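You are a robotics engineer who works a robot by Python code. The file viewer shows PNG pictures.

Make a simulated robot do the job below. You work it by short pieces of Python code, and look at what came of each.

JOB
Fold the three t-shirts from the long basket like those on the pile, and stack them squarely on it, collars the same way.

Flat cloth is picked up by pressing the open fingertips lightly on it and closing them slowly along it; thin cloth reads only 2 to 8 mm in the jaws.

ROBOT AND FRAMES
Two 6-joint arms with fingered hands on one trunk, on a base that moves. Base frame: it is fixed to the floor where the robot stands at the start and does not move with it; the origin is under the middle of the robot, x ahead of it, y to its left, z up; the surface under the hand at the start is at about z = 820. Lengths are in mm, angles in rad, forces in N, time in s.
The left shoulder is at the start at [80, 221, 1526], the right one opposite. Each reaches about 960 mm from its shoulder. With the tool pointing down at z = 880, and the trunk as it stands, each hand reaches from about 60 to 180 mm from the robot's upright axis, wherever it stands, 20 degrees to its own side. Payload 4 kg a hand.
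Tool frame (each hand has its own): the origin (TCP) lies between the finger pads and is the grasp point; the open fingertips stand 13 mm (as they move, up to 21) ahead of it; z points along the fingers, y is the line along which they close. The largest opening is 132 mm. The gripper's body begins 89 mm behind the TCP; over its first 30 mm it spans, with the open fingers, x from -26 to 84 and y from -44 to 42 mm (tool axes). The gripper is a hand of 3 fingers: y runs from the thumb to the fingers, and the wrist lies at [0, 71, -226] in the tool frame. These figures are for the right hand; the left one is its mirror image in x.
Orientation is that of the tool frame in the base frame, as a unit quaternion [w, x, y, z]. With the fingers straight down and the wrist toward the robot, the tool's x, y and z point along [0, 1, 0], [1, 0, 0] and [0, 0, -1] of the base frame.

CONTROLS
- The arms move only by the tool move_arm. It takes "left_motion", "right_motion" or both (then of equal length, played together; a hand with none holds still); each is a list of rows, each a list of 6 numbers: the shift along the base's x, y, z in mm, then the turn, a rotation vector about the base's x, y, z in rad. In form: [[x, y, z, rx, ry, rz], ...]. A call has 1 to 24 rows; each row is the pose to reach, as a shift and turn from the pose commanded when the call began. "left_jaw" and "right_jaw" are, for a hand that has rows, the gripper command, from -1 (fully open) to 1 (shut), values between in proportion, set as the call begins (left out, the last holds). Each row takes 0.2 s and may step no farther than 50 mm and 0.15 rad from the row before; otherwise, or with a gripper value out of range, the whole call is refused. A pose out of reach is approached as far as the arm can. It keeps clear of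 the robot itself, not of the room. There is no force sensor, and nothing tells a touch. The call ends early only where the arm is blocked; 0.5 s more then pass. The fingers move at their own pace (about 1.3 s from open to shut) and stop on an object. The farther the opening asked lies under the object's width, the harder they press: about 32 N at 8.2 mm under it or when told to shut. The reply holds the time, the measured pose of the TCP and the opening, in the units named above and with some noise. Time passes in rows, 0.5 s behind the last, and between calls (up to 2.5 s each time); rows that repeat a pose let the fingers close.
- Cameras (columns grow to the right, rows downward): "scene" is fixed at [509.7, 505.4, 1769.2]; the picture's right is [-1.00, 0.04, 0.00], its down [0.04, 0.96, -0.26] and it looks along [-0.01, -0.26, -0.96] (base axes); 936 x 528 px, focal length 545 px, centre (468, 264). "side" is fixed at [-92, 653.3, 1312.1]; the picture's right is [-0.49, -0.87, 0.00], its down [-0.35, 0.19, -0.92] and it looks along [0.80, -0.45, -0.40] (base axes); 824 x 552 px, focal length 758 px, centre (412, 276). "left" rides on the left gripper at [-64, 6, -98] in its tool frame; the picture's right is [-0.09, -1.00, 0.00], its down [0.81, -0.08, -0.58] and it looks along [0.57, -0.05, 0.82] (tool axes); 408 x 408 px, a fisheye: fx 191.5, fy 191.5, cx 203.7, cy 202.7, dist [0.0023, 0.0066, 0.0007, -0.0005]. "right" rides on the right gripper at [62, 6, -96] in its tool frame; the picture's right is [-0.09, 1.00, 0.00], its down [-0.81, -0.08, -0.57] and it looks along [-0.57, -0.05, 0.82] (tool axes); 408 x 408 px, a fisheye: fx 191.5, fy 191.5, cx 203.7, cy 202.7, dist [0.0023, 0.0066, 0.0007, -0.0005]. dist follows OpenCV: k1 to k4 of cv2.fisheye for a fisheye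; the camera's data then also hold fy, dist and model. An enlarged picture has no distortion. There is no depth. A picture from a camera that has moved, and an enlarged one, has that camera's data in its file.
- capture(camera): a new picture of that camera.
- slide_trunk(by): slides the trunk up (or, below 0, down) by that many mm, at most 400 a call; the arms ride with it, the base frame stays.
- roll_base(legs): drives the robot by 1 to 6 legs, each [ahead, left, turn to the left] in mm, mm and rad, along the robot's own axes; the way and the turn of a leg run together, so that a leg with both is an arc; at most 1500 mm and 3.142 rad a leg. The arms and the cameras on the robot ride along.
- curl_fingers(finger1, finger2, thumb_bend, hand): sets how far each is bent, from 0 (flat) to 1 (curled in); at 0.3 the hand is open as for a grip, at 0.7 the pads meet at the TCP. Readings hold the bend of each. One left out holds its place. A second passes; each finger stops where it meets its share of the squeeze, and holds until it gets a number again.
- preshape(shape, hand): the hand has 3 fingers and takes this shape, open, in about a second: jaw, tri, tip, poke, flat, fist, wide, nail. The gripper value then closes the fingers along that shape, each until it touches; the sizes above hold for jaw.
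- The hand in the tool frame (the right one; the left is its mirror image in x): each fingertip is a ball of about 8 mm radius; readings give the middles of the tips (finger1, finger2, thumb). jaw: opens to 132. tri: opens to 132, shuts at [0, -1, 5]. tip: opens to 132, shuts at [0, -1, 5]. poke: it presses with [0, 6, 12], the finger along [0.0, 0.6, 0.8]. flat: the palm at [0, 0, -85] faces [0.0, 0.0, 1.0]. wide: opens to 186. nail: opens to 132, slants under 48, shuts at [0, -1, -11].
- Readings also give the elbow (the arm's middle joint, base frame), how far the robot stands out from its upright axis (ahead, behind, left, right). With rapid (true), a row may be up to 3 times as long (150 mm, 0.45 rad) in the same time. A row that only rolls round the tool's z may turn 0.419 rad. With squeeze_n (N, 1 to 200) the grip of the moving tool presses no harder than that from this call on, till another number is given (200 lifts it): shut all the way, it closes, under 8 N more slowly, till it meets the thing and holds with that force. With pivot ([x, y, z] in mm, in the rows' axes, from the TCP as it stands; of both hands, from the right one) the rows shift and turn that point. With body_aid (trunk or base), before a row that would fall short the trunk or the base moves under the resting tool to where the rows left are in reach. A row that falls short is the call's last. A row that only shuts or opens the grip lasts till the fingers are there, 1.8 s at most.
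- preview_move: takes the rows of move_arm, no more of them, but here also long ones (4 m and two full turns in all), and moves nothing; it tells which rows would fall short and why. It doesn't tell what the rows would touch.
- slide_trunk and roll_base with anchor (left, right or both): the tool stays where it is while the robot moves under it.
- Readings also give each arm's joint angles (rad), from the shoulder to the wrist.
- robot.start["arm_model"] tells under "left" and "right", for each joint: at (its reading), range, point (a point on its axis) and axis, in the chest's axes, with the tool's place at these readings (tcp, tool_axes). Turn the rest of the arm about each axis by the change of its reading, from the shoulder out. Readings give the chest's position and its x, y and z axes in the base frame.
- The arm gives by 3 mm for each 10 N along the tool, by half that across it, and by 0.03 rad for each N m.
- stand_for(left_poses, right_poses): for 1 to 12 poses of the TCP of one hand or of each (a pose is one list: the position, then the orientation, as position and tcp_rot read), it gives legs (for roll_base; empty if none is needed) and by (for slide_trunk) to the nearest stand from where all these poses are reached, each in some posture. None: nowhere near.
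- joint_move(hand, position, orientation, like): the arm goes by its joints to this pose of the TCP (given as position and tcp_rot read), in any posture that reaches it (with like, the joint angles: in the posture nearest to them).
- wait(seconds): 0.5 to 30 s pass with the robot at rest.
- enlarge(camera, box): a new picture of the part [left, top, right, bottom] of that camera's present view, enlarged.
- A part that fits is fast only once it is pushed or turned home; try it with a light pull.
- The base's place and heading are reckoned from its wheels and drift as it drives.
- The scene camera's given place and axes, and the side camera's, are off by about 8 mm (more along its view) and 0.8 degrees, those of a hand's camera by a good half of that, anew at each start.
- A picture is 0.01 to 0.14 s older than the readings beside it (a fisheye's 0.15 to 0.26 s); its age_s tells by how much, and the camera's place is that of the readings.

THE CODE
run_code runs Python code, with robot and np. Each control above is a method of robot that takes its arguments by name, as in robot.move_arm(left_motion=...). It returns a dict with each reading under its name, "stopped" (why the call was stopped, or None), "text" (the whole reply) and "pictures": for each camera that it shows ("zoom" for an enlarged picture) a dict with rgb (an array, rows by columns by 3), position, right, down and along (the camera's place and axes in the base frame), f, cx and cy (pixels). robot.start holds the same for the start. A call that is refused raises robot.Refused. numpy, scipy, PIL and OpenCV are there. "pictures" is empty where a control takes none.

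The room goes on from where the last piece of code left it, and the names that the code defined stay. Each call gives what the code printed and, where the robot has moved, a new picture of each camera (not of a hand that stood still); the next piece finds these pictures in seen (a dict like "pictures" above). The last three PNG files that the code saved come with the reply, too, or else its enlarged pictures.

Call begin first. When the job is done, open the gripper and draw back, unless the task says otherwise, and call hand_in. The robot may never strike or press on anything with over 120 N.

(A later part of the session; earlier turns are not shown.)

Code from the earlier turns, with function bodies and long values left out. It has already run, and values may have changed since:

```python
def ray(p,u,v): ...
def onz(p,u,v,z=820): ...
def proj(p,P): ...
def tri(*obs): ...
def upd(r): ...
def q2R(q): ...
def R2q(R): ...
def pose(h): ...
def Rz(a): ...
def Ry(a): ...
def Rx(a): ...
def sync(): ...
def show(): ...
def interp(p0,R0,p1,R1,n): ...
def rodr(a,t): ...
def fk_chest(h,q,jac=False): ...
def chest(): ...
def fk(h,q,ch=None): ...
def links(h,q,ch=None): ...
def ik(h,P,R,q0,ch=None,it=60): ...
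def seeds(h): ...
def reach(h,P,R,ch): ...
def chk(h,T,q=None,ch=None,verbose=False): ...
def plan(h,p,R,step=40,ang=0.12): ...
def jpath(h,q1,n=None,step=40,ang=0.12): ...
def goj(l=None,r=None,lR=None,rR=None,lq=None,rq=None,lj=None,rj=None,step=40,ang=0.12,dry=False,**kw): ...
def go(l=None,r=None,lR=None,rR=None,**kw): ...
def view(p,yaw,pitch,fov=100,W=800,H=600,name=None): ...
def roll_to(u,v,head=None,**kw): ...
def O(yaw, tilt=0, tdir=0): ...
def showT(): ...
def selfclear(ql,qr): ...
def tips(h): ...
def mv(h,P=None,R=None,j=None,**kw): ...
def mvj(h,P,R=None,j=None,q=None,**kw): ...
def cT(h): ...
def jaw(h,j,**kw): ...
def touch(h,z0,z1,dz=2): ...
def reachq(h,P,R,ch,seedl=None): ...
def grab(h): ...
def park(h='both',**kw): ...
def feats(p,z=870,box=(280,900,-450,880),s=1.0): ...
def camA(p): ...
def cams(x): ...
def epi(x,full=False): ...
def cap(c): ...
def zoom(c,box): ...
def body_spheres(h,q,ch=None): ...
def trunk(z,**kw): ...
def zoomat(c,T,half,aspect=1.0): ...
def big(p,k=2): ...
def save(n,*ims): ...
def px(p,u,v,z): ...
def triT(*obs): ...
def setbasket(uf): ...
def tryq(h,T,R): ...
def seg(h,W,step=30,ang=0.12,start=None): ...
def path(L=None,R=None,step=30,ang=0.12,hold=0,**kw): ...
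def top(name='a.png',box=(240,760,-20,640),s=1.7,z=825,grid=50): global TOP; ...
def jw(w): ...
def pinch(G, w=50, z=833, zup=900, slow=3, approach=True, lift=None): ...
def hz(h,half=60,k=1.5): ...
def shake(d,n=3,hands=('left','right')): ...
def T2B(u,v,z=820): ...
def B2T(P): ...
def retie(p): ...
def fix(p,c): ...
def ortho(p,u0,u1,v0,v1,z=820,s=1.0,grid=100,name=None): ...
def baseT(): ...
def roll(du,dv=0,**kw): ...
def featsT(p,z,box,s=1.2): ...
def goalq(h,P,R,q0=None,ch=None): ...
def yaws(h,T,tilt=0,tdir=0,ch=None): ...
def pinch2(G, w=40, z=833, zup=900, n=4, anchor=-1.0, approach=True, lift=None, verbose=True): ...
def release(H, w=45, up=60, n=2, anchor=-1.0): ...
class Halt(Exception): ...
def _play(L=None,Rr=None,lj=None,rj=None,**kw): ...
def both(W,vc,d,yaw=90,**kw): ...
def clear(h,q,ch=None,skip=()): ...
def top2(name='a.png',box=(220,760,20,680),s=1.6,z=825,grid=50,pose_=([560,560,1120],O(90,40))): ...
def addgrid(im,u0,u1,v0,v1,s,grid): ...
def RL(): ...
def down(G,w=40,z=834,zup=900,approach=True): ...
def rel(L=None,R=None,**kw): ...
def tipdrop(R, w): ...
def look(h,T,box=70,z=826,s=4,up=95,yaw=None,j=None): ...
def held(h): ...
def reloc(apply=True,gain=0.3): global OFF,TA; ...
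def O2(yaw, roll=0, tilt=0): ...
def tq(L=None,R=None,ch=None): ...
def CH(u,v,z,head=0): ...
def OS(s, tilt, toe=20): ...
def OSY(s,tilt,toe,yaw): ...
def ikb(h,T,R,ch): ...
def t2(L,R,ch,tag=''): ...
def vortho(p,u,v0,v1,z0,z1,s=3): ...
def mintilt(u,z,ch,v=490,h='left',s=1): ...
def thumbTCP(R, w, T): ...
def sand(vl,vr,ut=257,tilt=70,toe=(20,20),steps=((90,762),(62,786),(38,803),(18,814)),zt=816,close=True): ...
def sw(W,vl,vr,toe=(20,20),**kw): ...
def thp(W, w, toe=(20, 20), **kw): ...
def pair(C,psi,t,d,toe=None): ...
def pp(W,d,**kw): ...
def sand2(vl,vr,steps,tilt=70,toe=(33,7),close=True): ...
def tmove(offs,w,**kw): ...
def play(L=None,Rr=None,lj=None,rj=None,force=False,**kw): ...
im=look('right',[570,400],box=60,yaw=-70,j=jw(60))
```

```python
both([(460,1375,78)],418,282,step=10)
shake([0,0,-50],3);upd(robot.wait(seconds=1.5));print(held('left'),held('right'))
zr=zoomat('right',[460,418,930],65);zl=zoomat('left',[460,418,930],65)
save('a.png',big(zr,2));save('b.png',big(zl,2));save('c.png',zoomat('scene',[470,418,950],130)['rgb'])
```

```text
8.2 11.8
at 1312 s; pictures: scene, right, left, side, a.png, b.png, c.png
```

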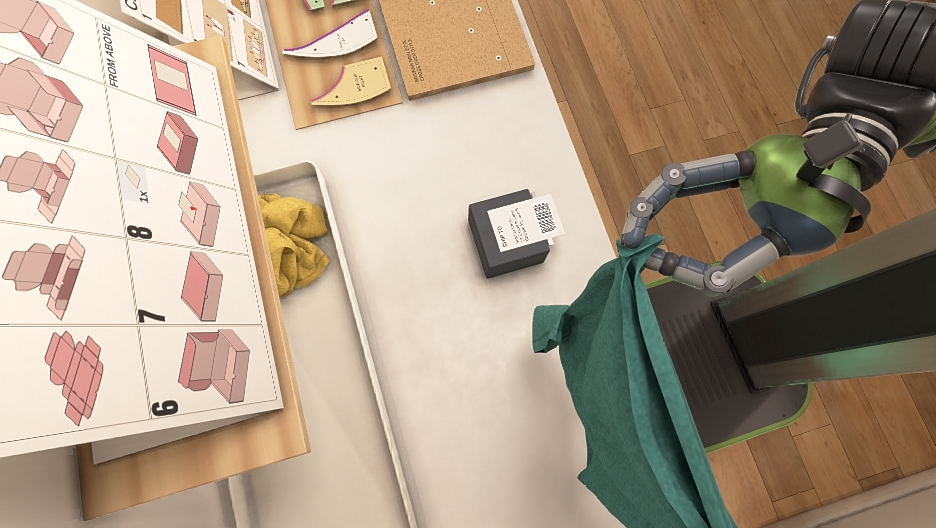

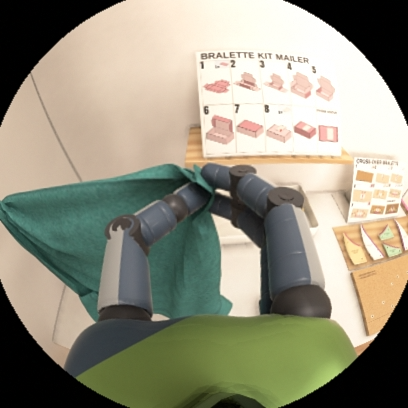

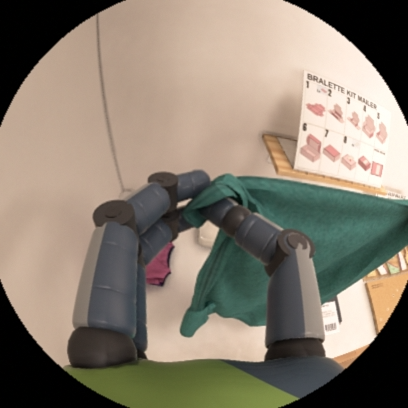

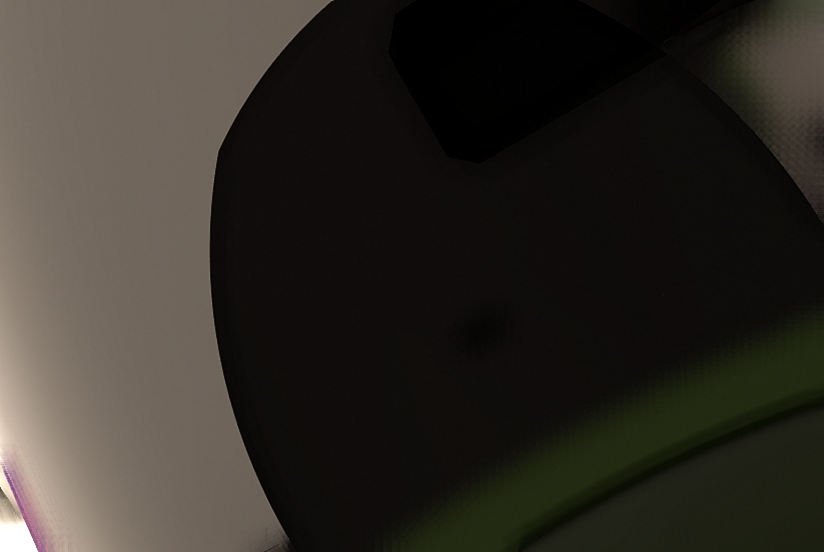

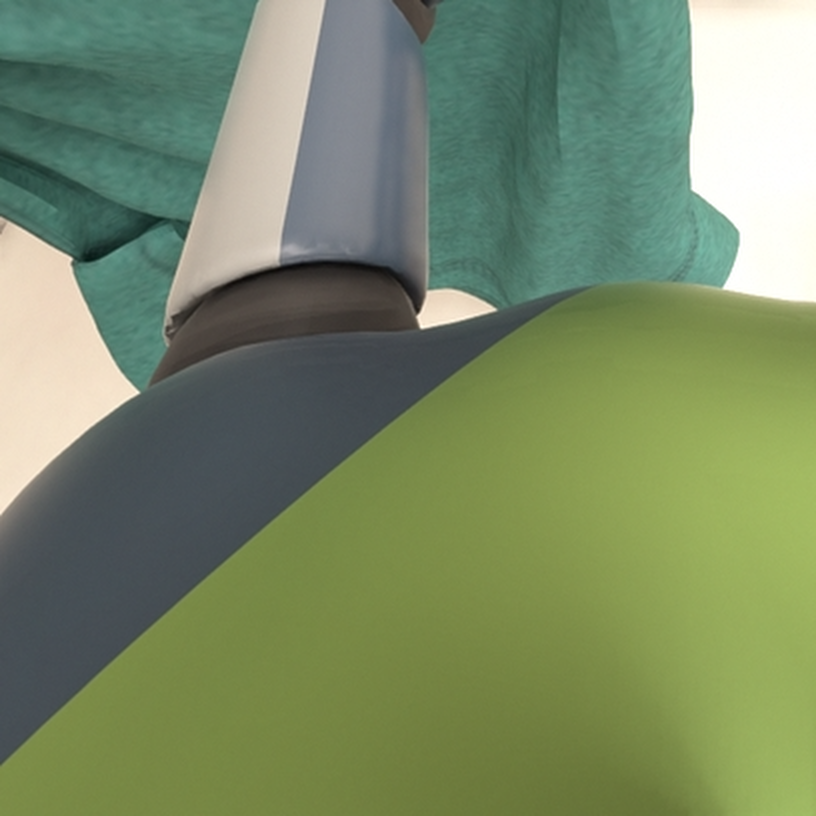

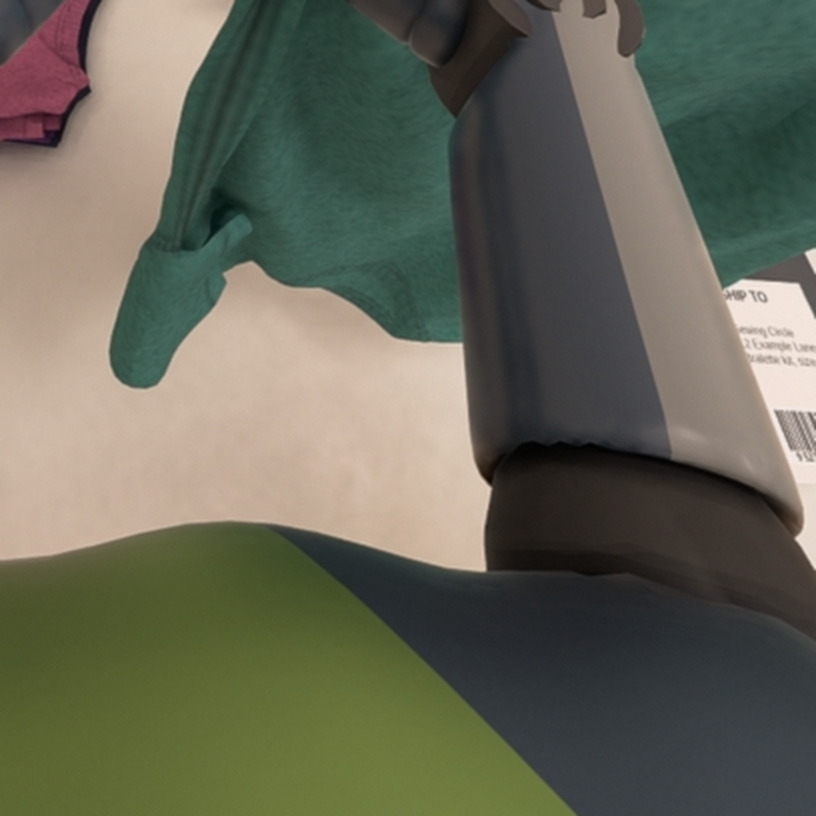

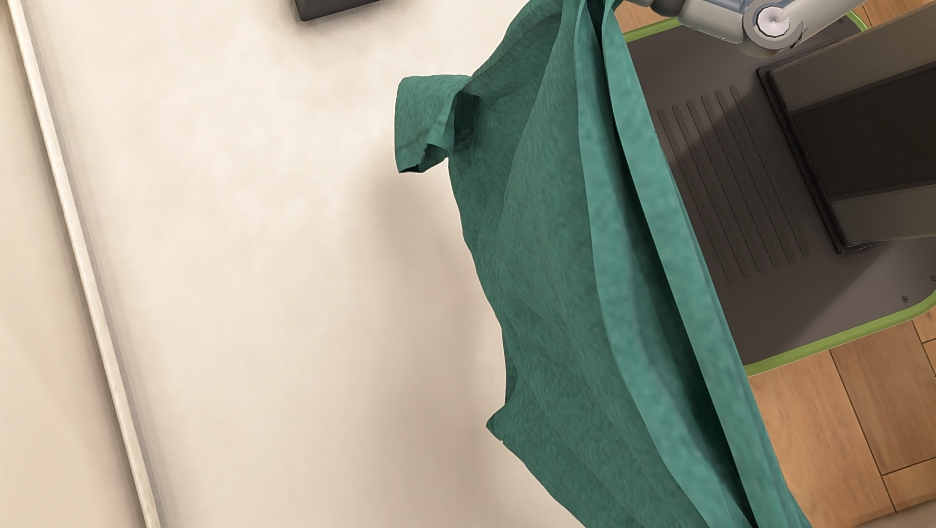

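```python
both([(460,1375,78)],418,288,step=10)
roll(-265)
u0=cT('left')[0];print(u0)
both([(195,1200,62),(195,1000,48),(200,880,40)],418,288,step=35,hold=2)
upd(robot.wait(seconds=1))
save('a.png',zoomat('scene',[230,418,600],110)['rgb'])
roll(200)
save('b.png',zoomat('scene',[300,418,820],150)['rgb'])
roll(205);showT()
trunk(1510,anchor='both')
both([(660,868,32),(704,850,25)],418,288,step=15,hold=1);print(held('left'),held('right'))
top('c.png',box=(200,760,100,680),s=1.6)
```

```text
195.26689696602583
left T [599.0, 558.7, 879.9] w 6.5 j [0.02, -0.04, 0.0, 1.28, 1.02, -0.86, 0.74]
right T [597.8, 270.9, 878.4] w 6.2 j [-0.06, -0.03, 0.0, 1.26, 1.02, -0.8, 0.78]
baseT [ 36.  405.5] 0.229 chestz 1580.5 t 1326.5
clearance (13, 'tip', 'bk_f', 'right', 8) self (196, 'palm', 'palm', 0) margin 0.89
8.2 11.8
at 1331 s; pictures: scene, right, left, side, a.png, b.png, c.png
```

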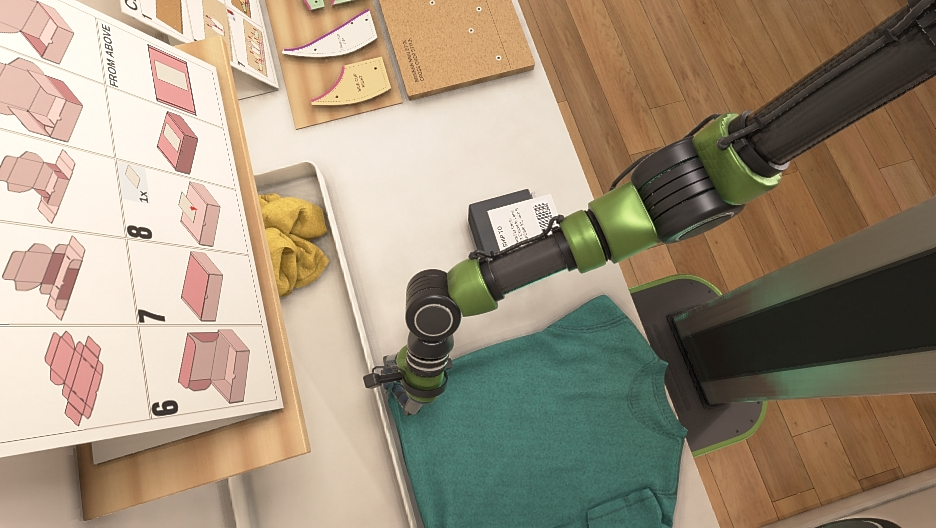

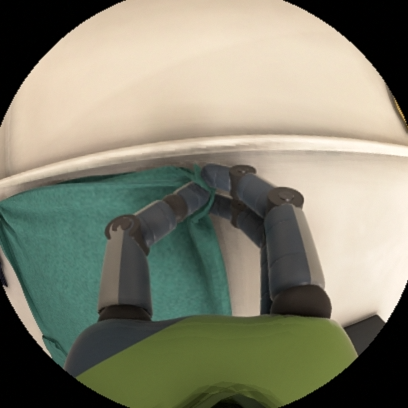

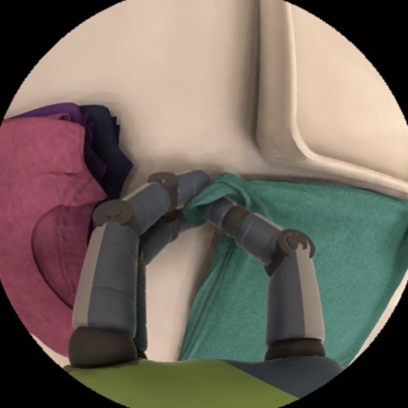

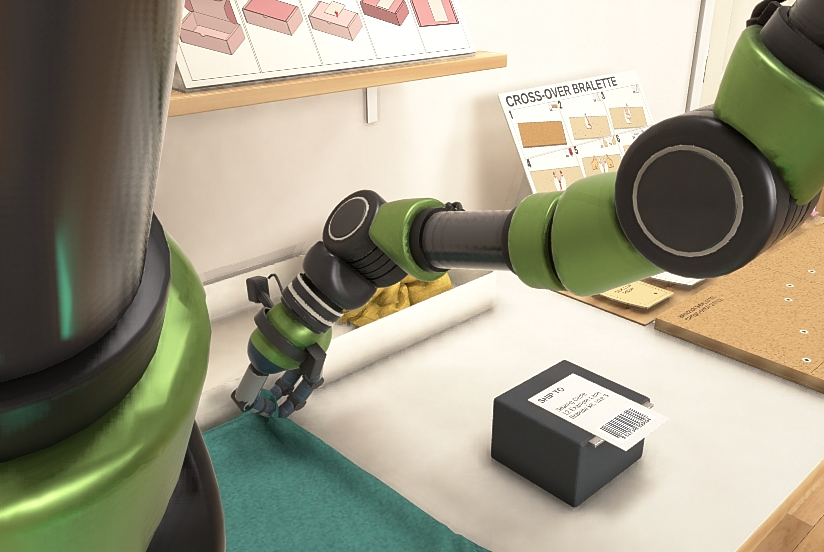

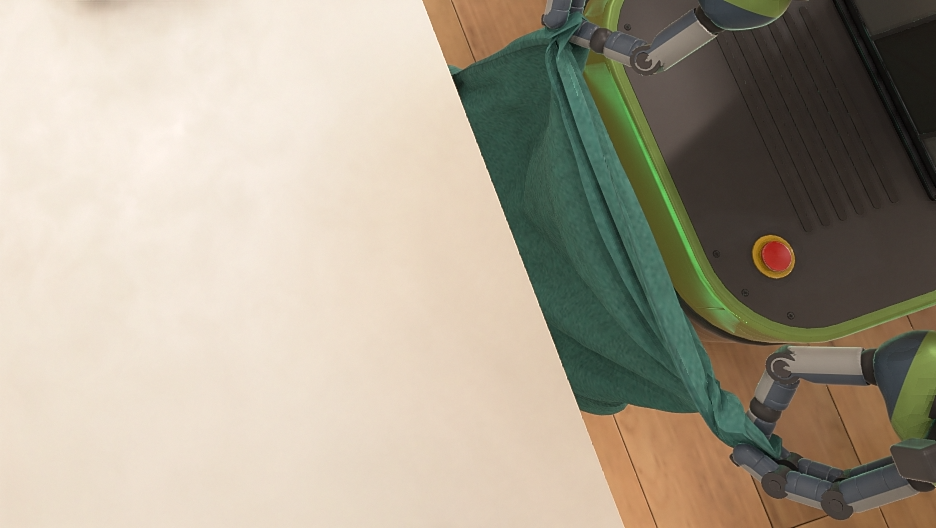

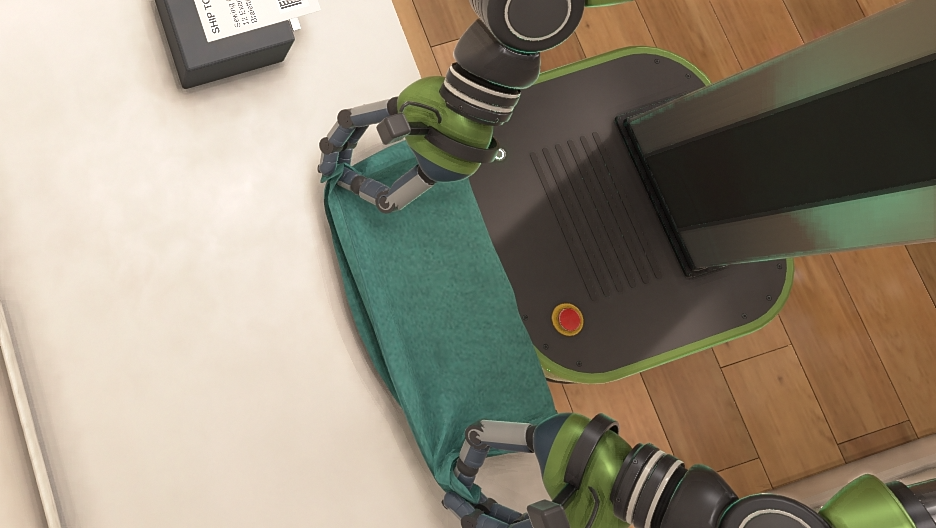

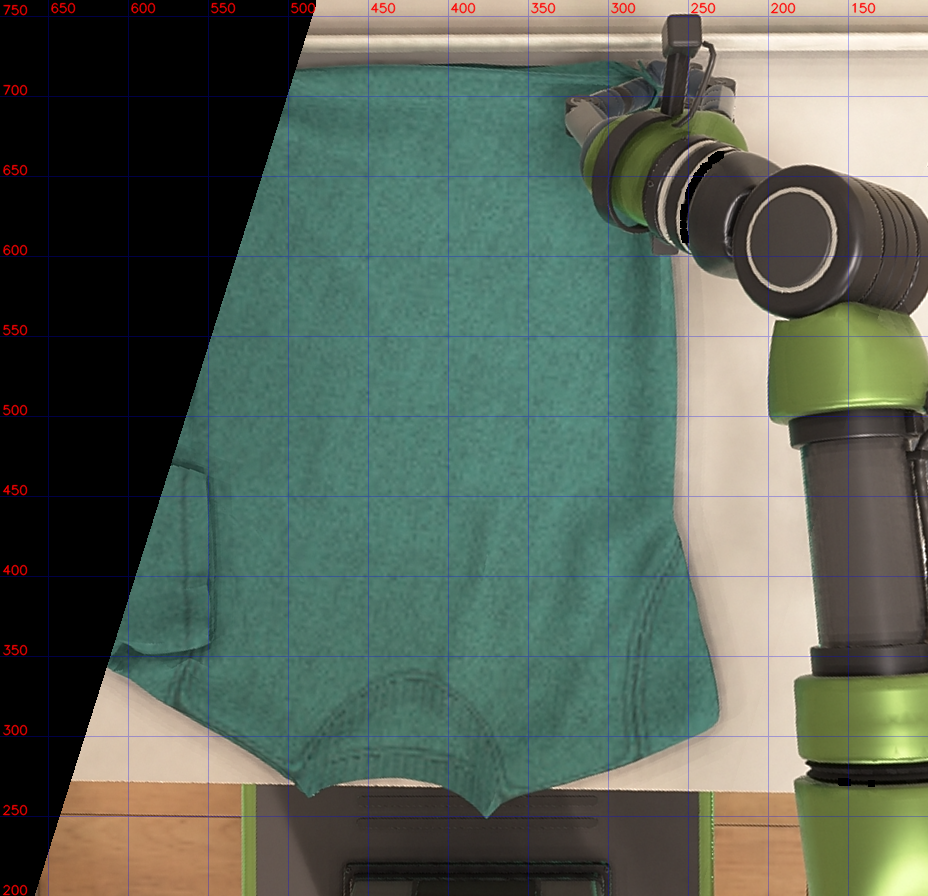

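```python
both([(704,842,20)],418,288,step=8)
release(['right'],w=30,up=50,anchor=-0.5)
release(['left'],w=26,up=5,anchor=0)
path(L=[([700,575,875],O(90,20)),([690,575,930],O(90,25))],step=12)
save('b.png',big(cap('left'),2))
park('right',rj=-1);RL();jaw('left',-1)
top2(box=(220,760,120,700),s=1.6)
```

```text
clearance (14, 'tip', 'bk_f', 'right', 0) self (198, 'palm', 'palm', 0) margin 0.79
clearance (14, 'tip', 'bk_f', 'right', 0) self (202, 'palm', 'palm', 0) margin 0.79
clearance (14, 'tip', 'bk_f', 'right', 0) self (206, 'palm', 'palm', 0) margin 0.79
clearance (14, 'tip', 'bk_f', 'right', 0) self (206, 'palm', 'palm', 0) margin 0.80
clearance (14, 'tip', 'bk_l', 'left', 0) self (212, 'palm', 'palm', 0) margin 0.84
reloc [-4.793, -2.54, -0.009] inl 25
at 1348 s; pictures: scene, right, left, side, b.png, a.png
```

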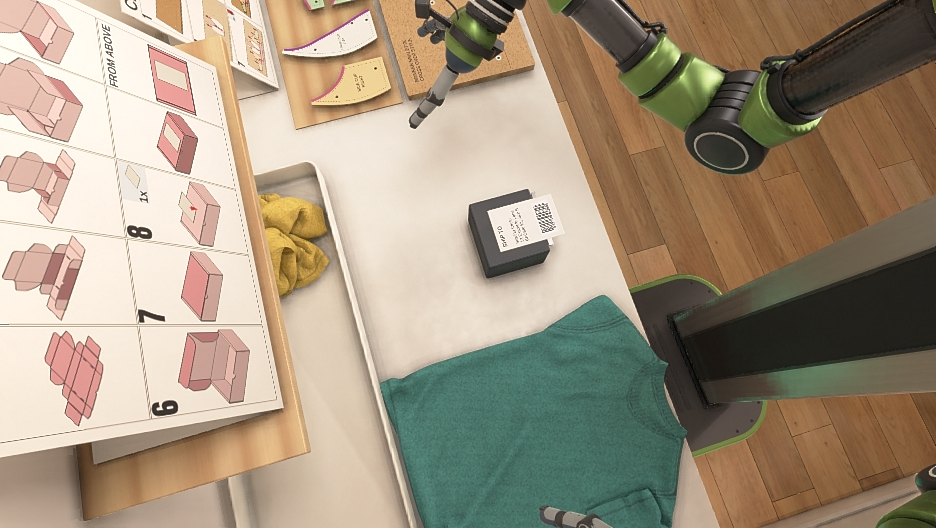

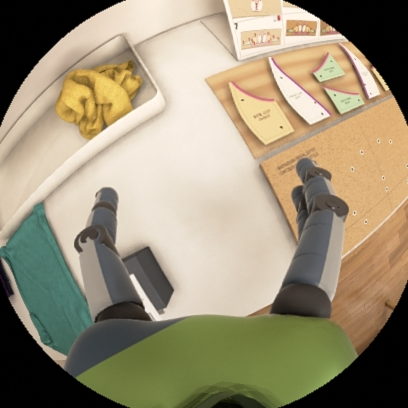

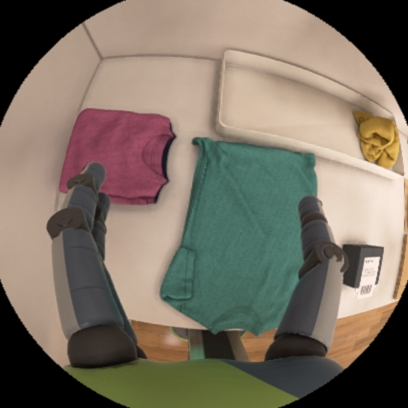

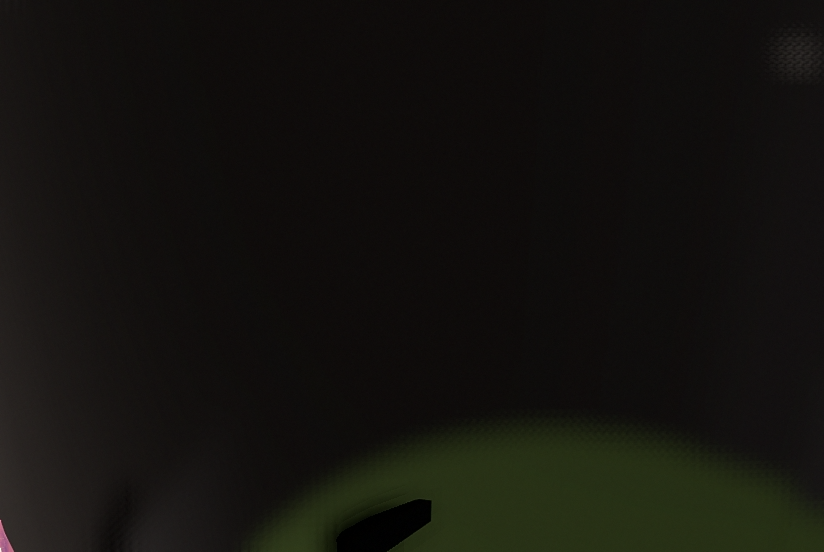

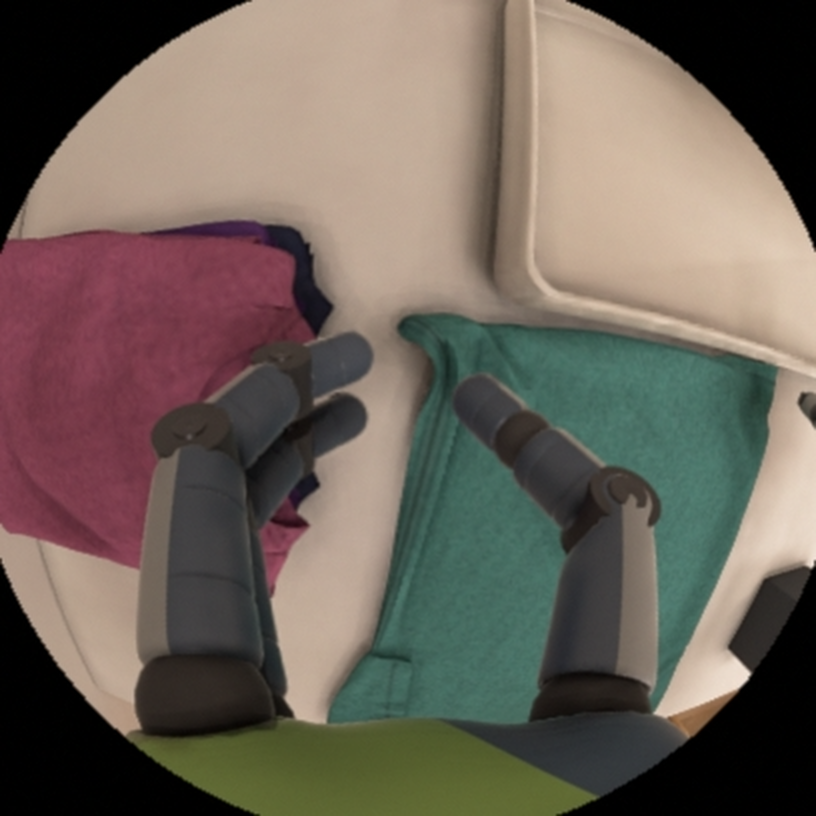

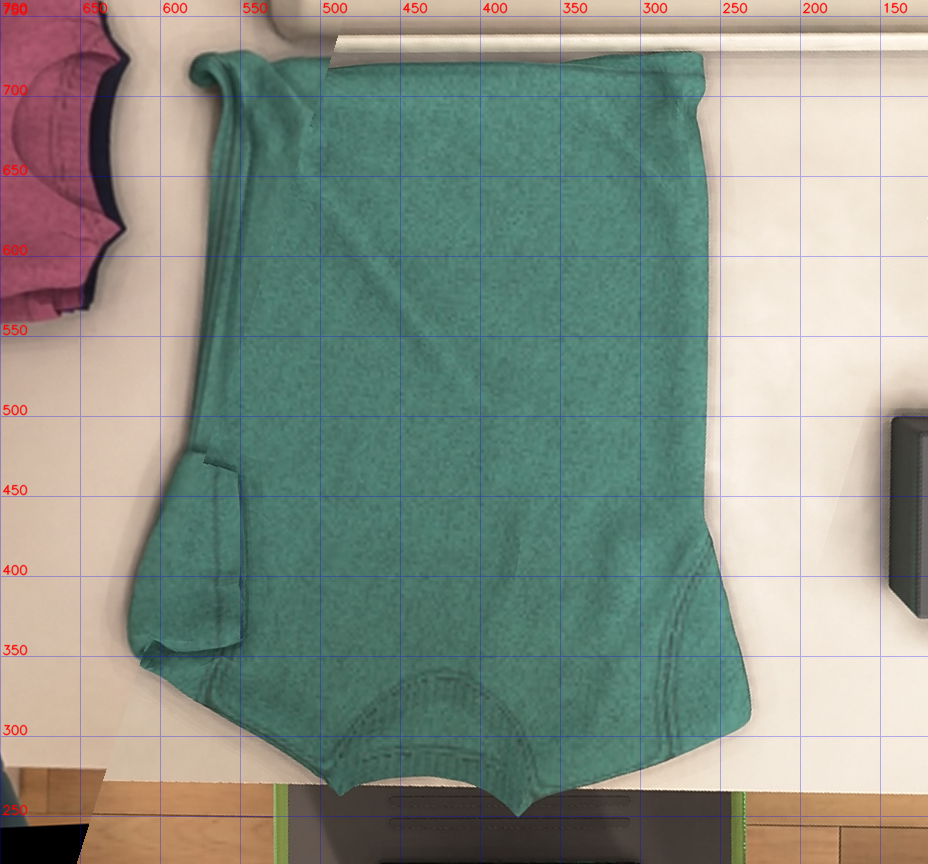

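```python
roll(-140);trunk(1560);RL()
mv('left',[380,640,1080],O(90,35),step=45)
mv('right',[350,200,1000],O(-90,20),step=45)
pinch2({'right':(300,322,O(-100,0))},w=36,z=833.5,zup=885,anchor=-0.5,lift=30)
path(R=[([330,330,1010],O(-95,30))],step=20)
shake([0,0,-40],2,hands=('right',));upd(robot.wait(seconds=0.7));print(held('right'))
save('a.png',zoomat('scene',[340,300,900],110)['rgb'])
```

```text
reloc [-1.148, 0.034, -0.012] inl 19
right down [299.4 320.9 835.7] tipz [822.1 822.8 823.6]
right w 9.4 [[12.0, 6.1, 2.9], [-12.6, 6.3, 2.4], [0.6, -6.0, -0.4]] at [302. 331. 864.]
12.3
at 1372 s; pictures: scene, right, left, side, a.png
```

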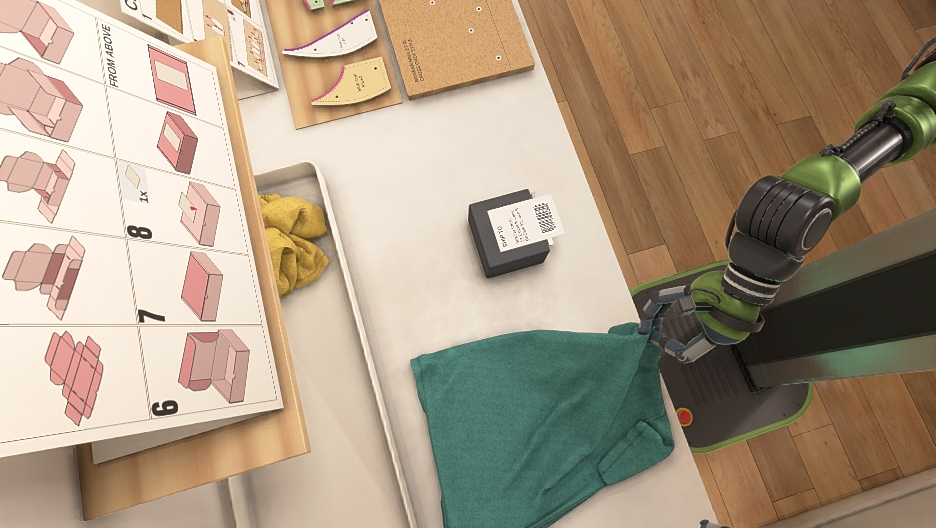

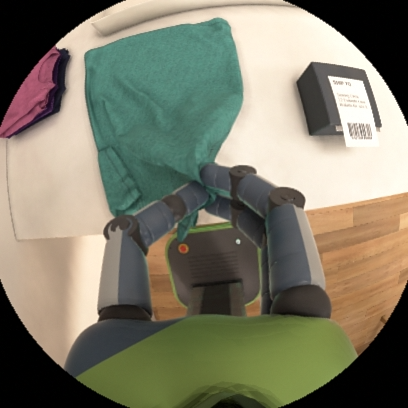

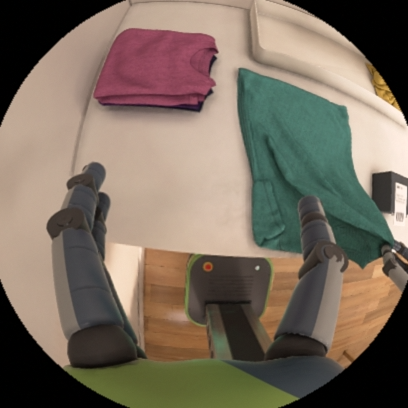

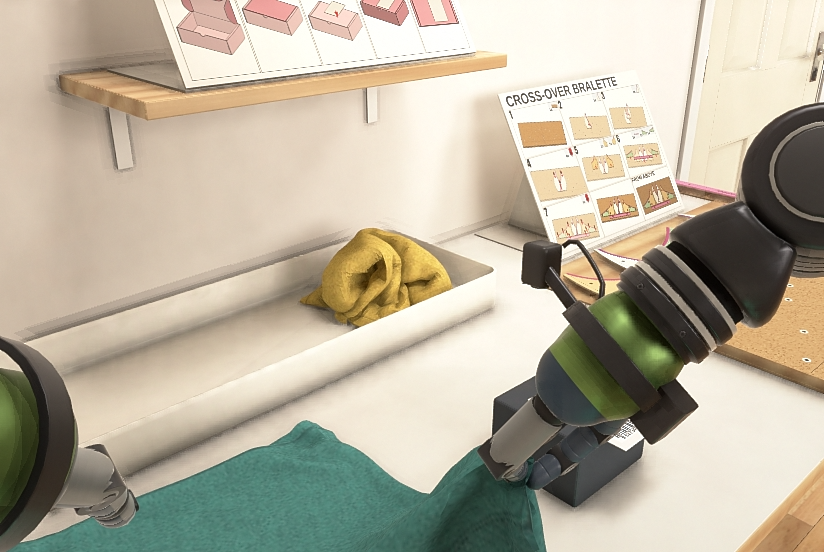

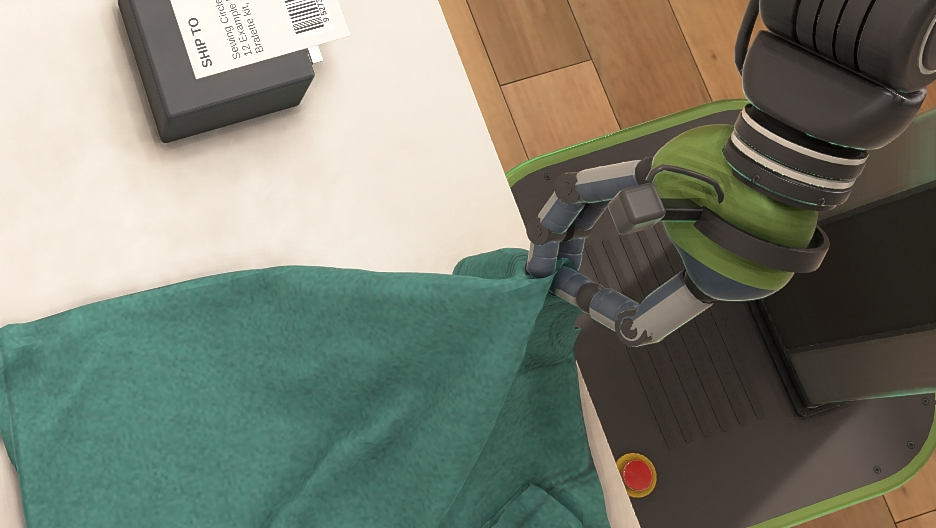

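```python
path(L=[([250,620,1020],O(90,45))],step=45,lj=jw(60))
mvj('left',[190,480,925],Rz(-25)*O(90,72));upd(robot.wait(seconds=0.5))
save('a.png',big(zoomat('left',[340,330,910],75),2))
```

```text
Traceback (most recent call last):
  File "code155", line 1, in <module>
    path(L=[([250,620,1020],O(90,45))],step=45,lj=jw(60))
    ~~~~^^^^^^^^^^^^^^^^^^^^^^^^^^^^^^^^^^^^^^^^^^^^^^^^^
  File "code34", line 15, in path
    return play(T.get('left'),T.get('right'),**kw)
  File "code137", line 13, in play
    return _play0(L,Rr,lj,rj,force=force,**kw)
  File "code16", line 35, in play
    return _play(L,Rr,lj,rj,**kw)
Halt: preview (chunk 0): left hand would fall short: row 2, 3, 4 (row 2: the arm would meet the robot's body; short by 9.0 mm and 0.017 rad; the last pose is in reach with the trunk moved by -650.0 mm; with body_aid the robot looks for a place from which the rows are in reach)
left fingertips at the last pose, as now bent (base frame): [[89.0, 724.0, 10
at 1372 s; pictures: scene, side
```

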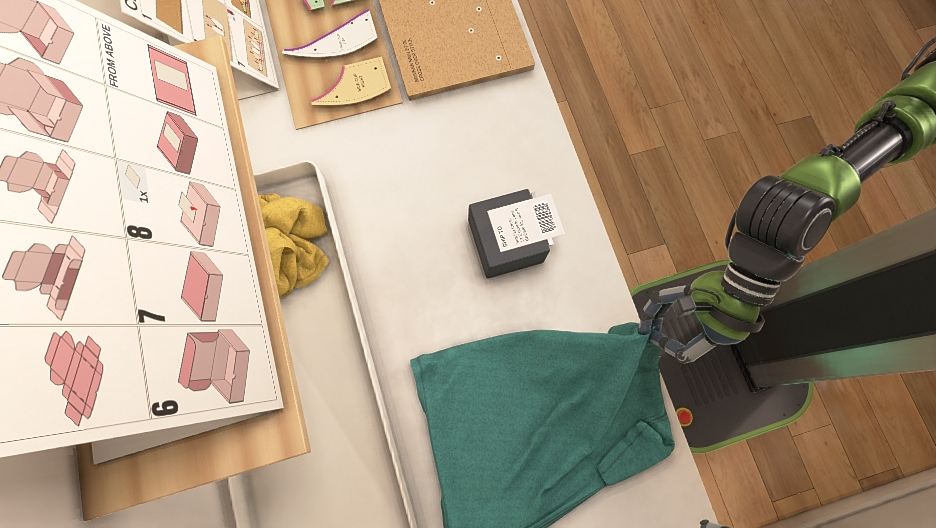

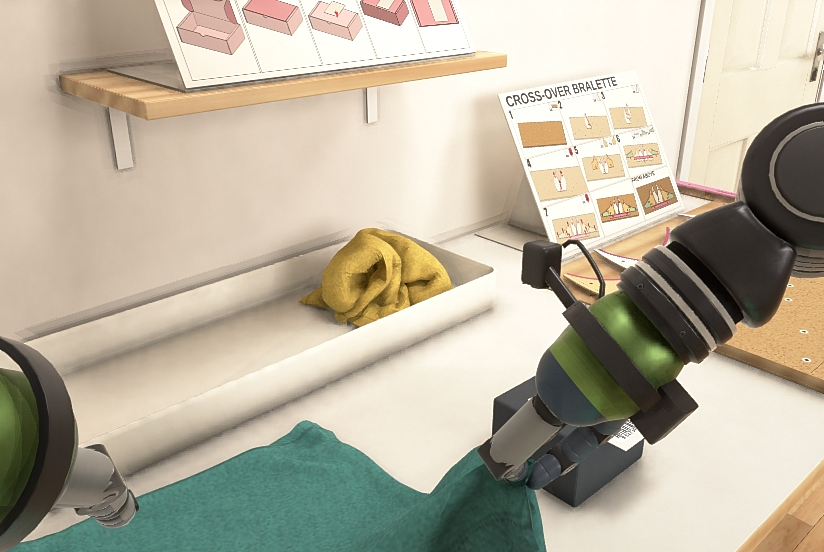

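```python
path(R=[([335,300,1005],O(-95,30))],step=20,hold=1)
path(R=[([335,345,975],O(-95,28)),([335,420,920],O(-95,20)),([335,440,870],O(-95,10))],step=25,hold=1)
save('a.png',zoomat('scene',[340,330,850],110)['rgb']);save('b.png',big(cap('right'),2))
```

```text
at 1375 s; pictures: scene, right, side, a.png, b.png
```

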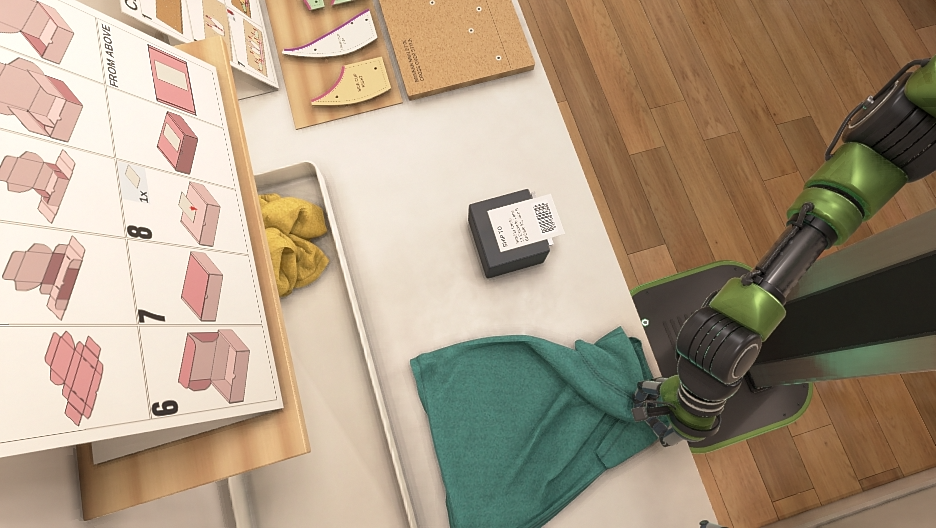

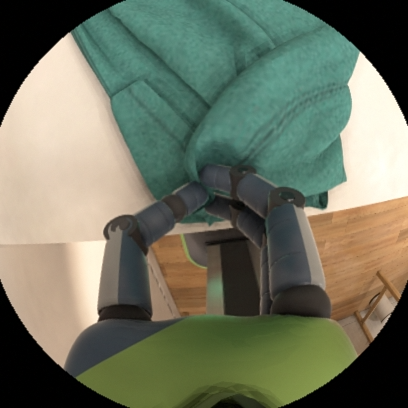

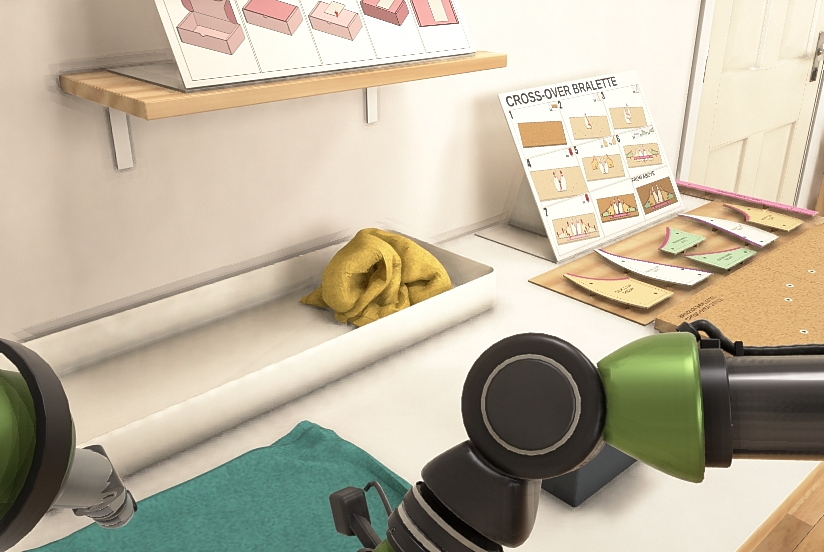

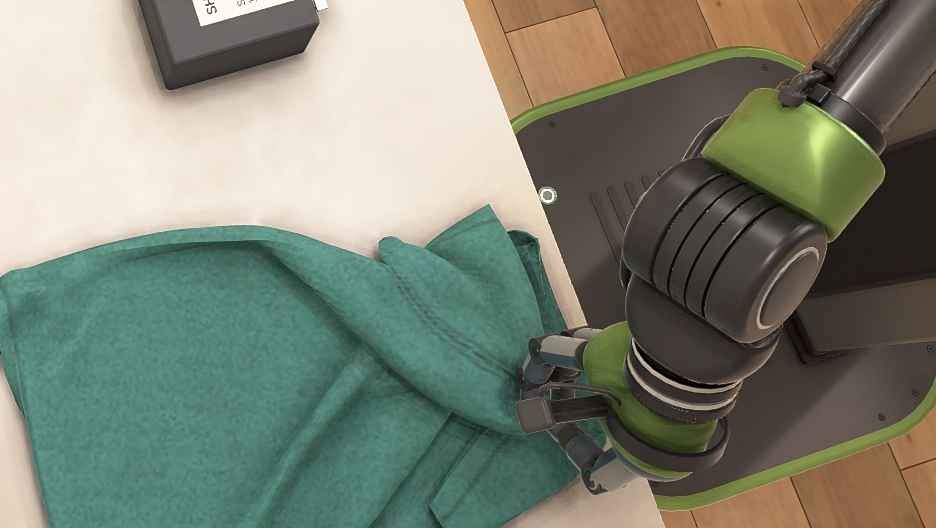

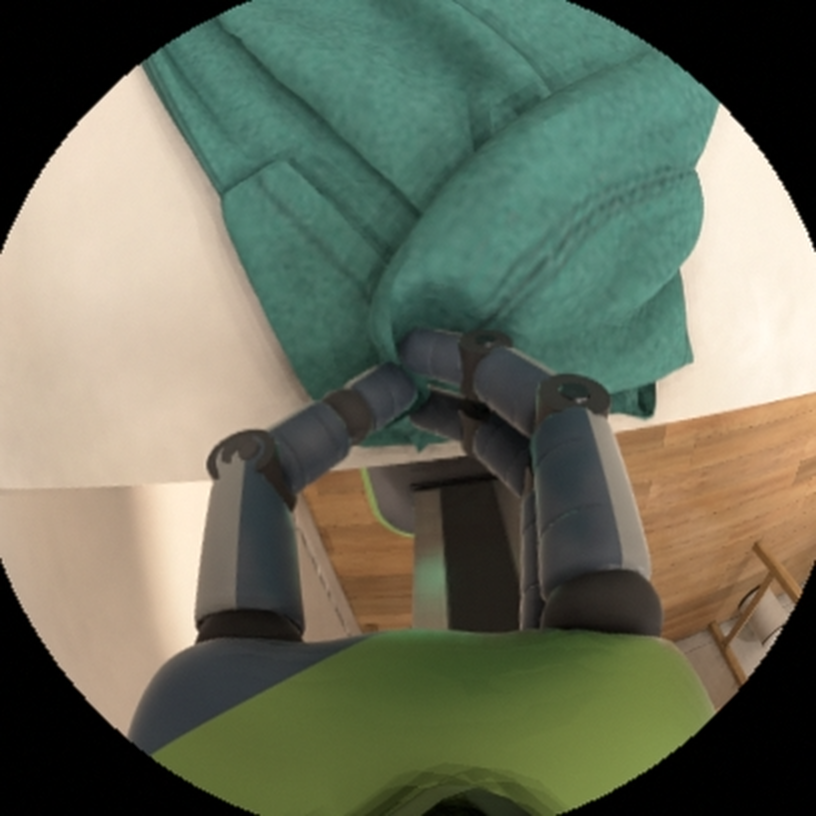

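```python
path(R=[([370,405,860],O(-95,5))],step=15)
release(['right'],w=36,up=70,anchor=0)
mv('right',[380,100,1050],O(-90,30),step=45)
top(box=(240,760,150,650),s=1.8)
```

```text
at 1382 s; pictures: scene, right, side, a.png
```

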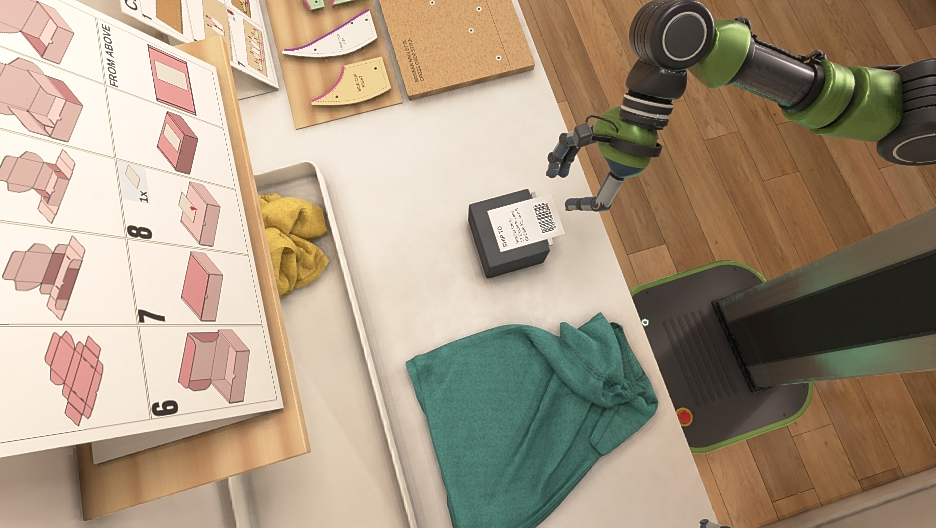

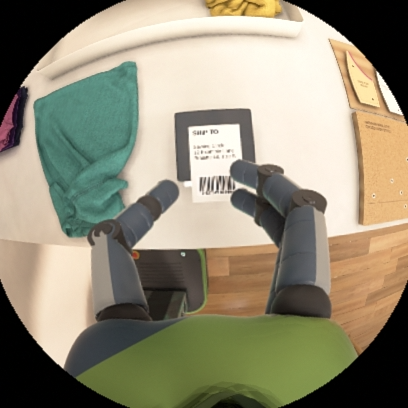

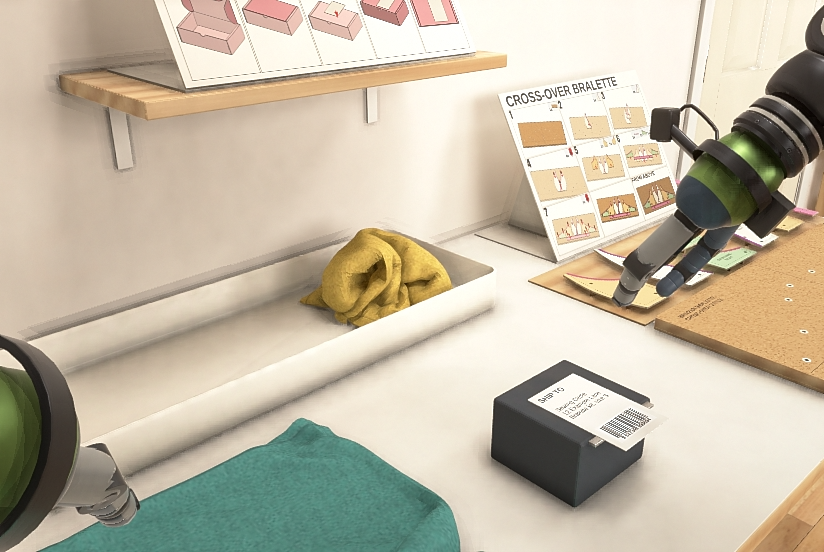

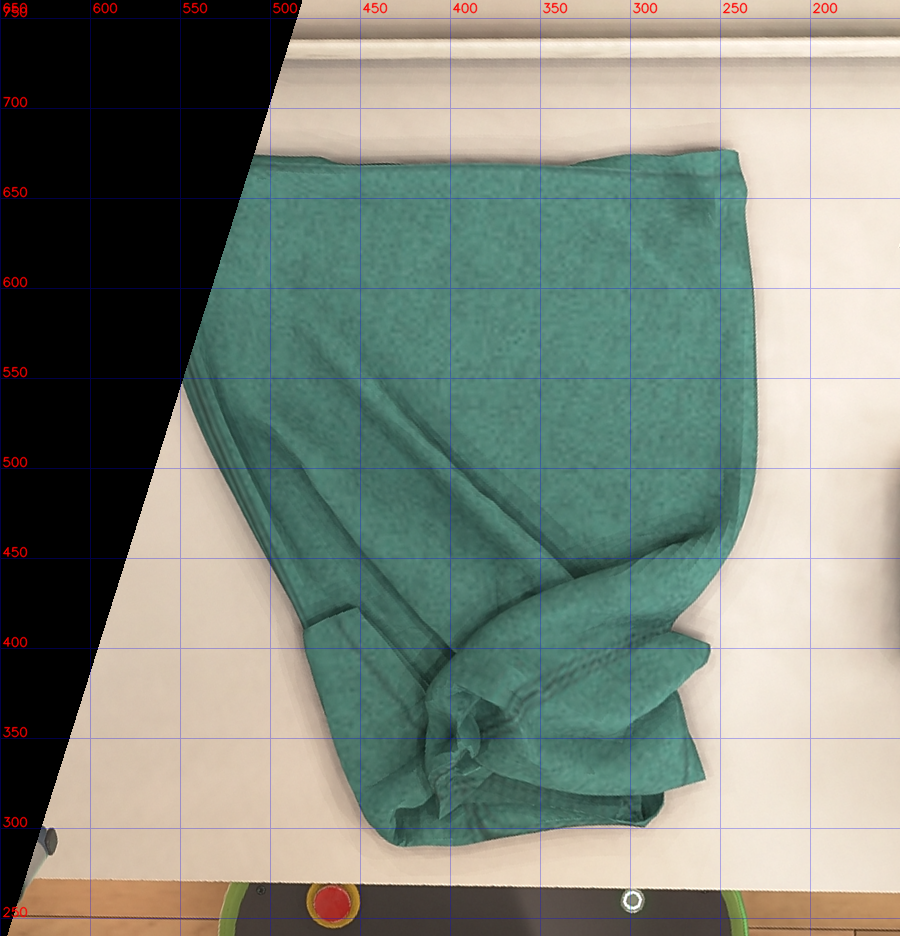

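```python
mv('right',[350,250,960],O(-90,10),step=45)
pinch2({'right':(345,284,O(-90,0))},w=36,z=834,zup=890,anchor=-0.7,lift=20)
mv('right',[335,235,860],O(-90,5),step=15);print(held('right'))
down({'left':(318,438,O(90,0))},w=10,z=838,zup=900)
path(L=[([318,570,838],O(90,0))],step=15)
rel(L=[0,0,60],step=30);mv('left',[380,680,1050],O(90,30),step=45)
top(box=(240,760,150,650),s=1.8)
```

```text
right down [345.5 285.9 836.4] tipz [823.  821.5 825.2]
right w 9.4 [[12.6, 7.9, 3.5], [-12.3, 7.5, 2.6], [0.0, -5.9, -0.5]] at [345. 297. 854.]
13.8
left down [318.3 437.4 836.8] tipz [824.1 822.5 825.3]
at 1404 s; pictures: scene, right, left, side, a.png
```

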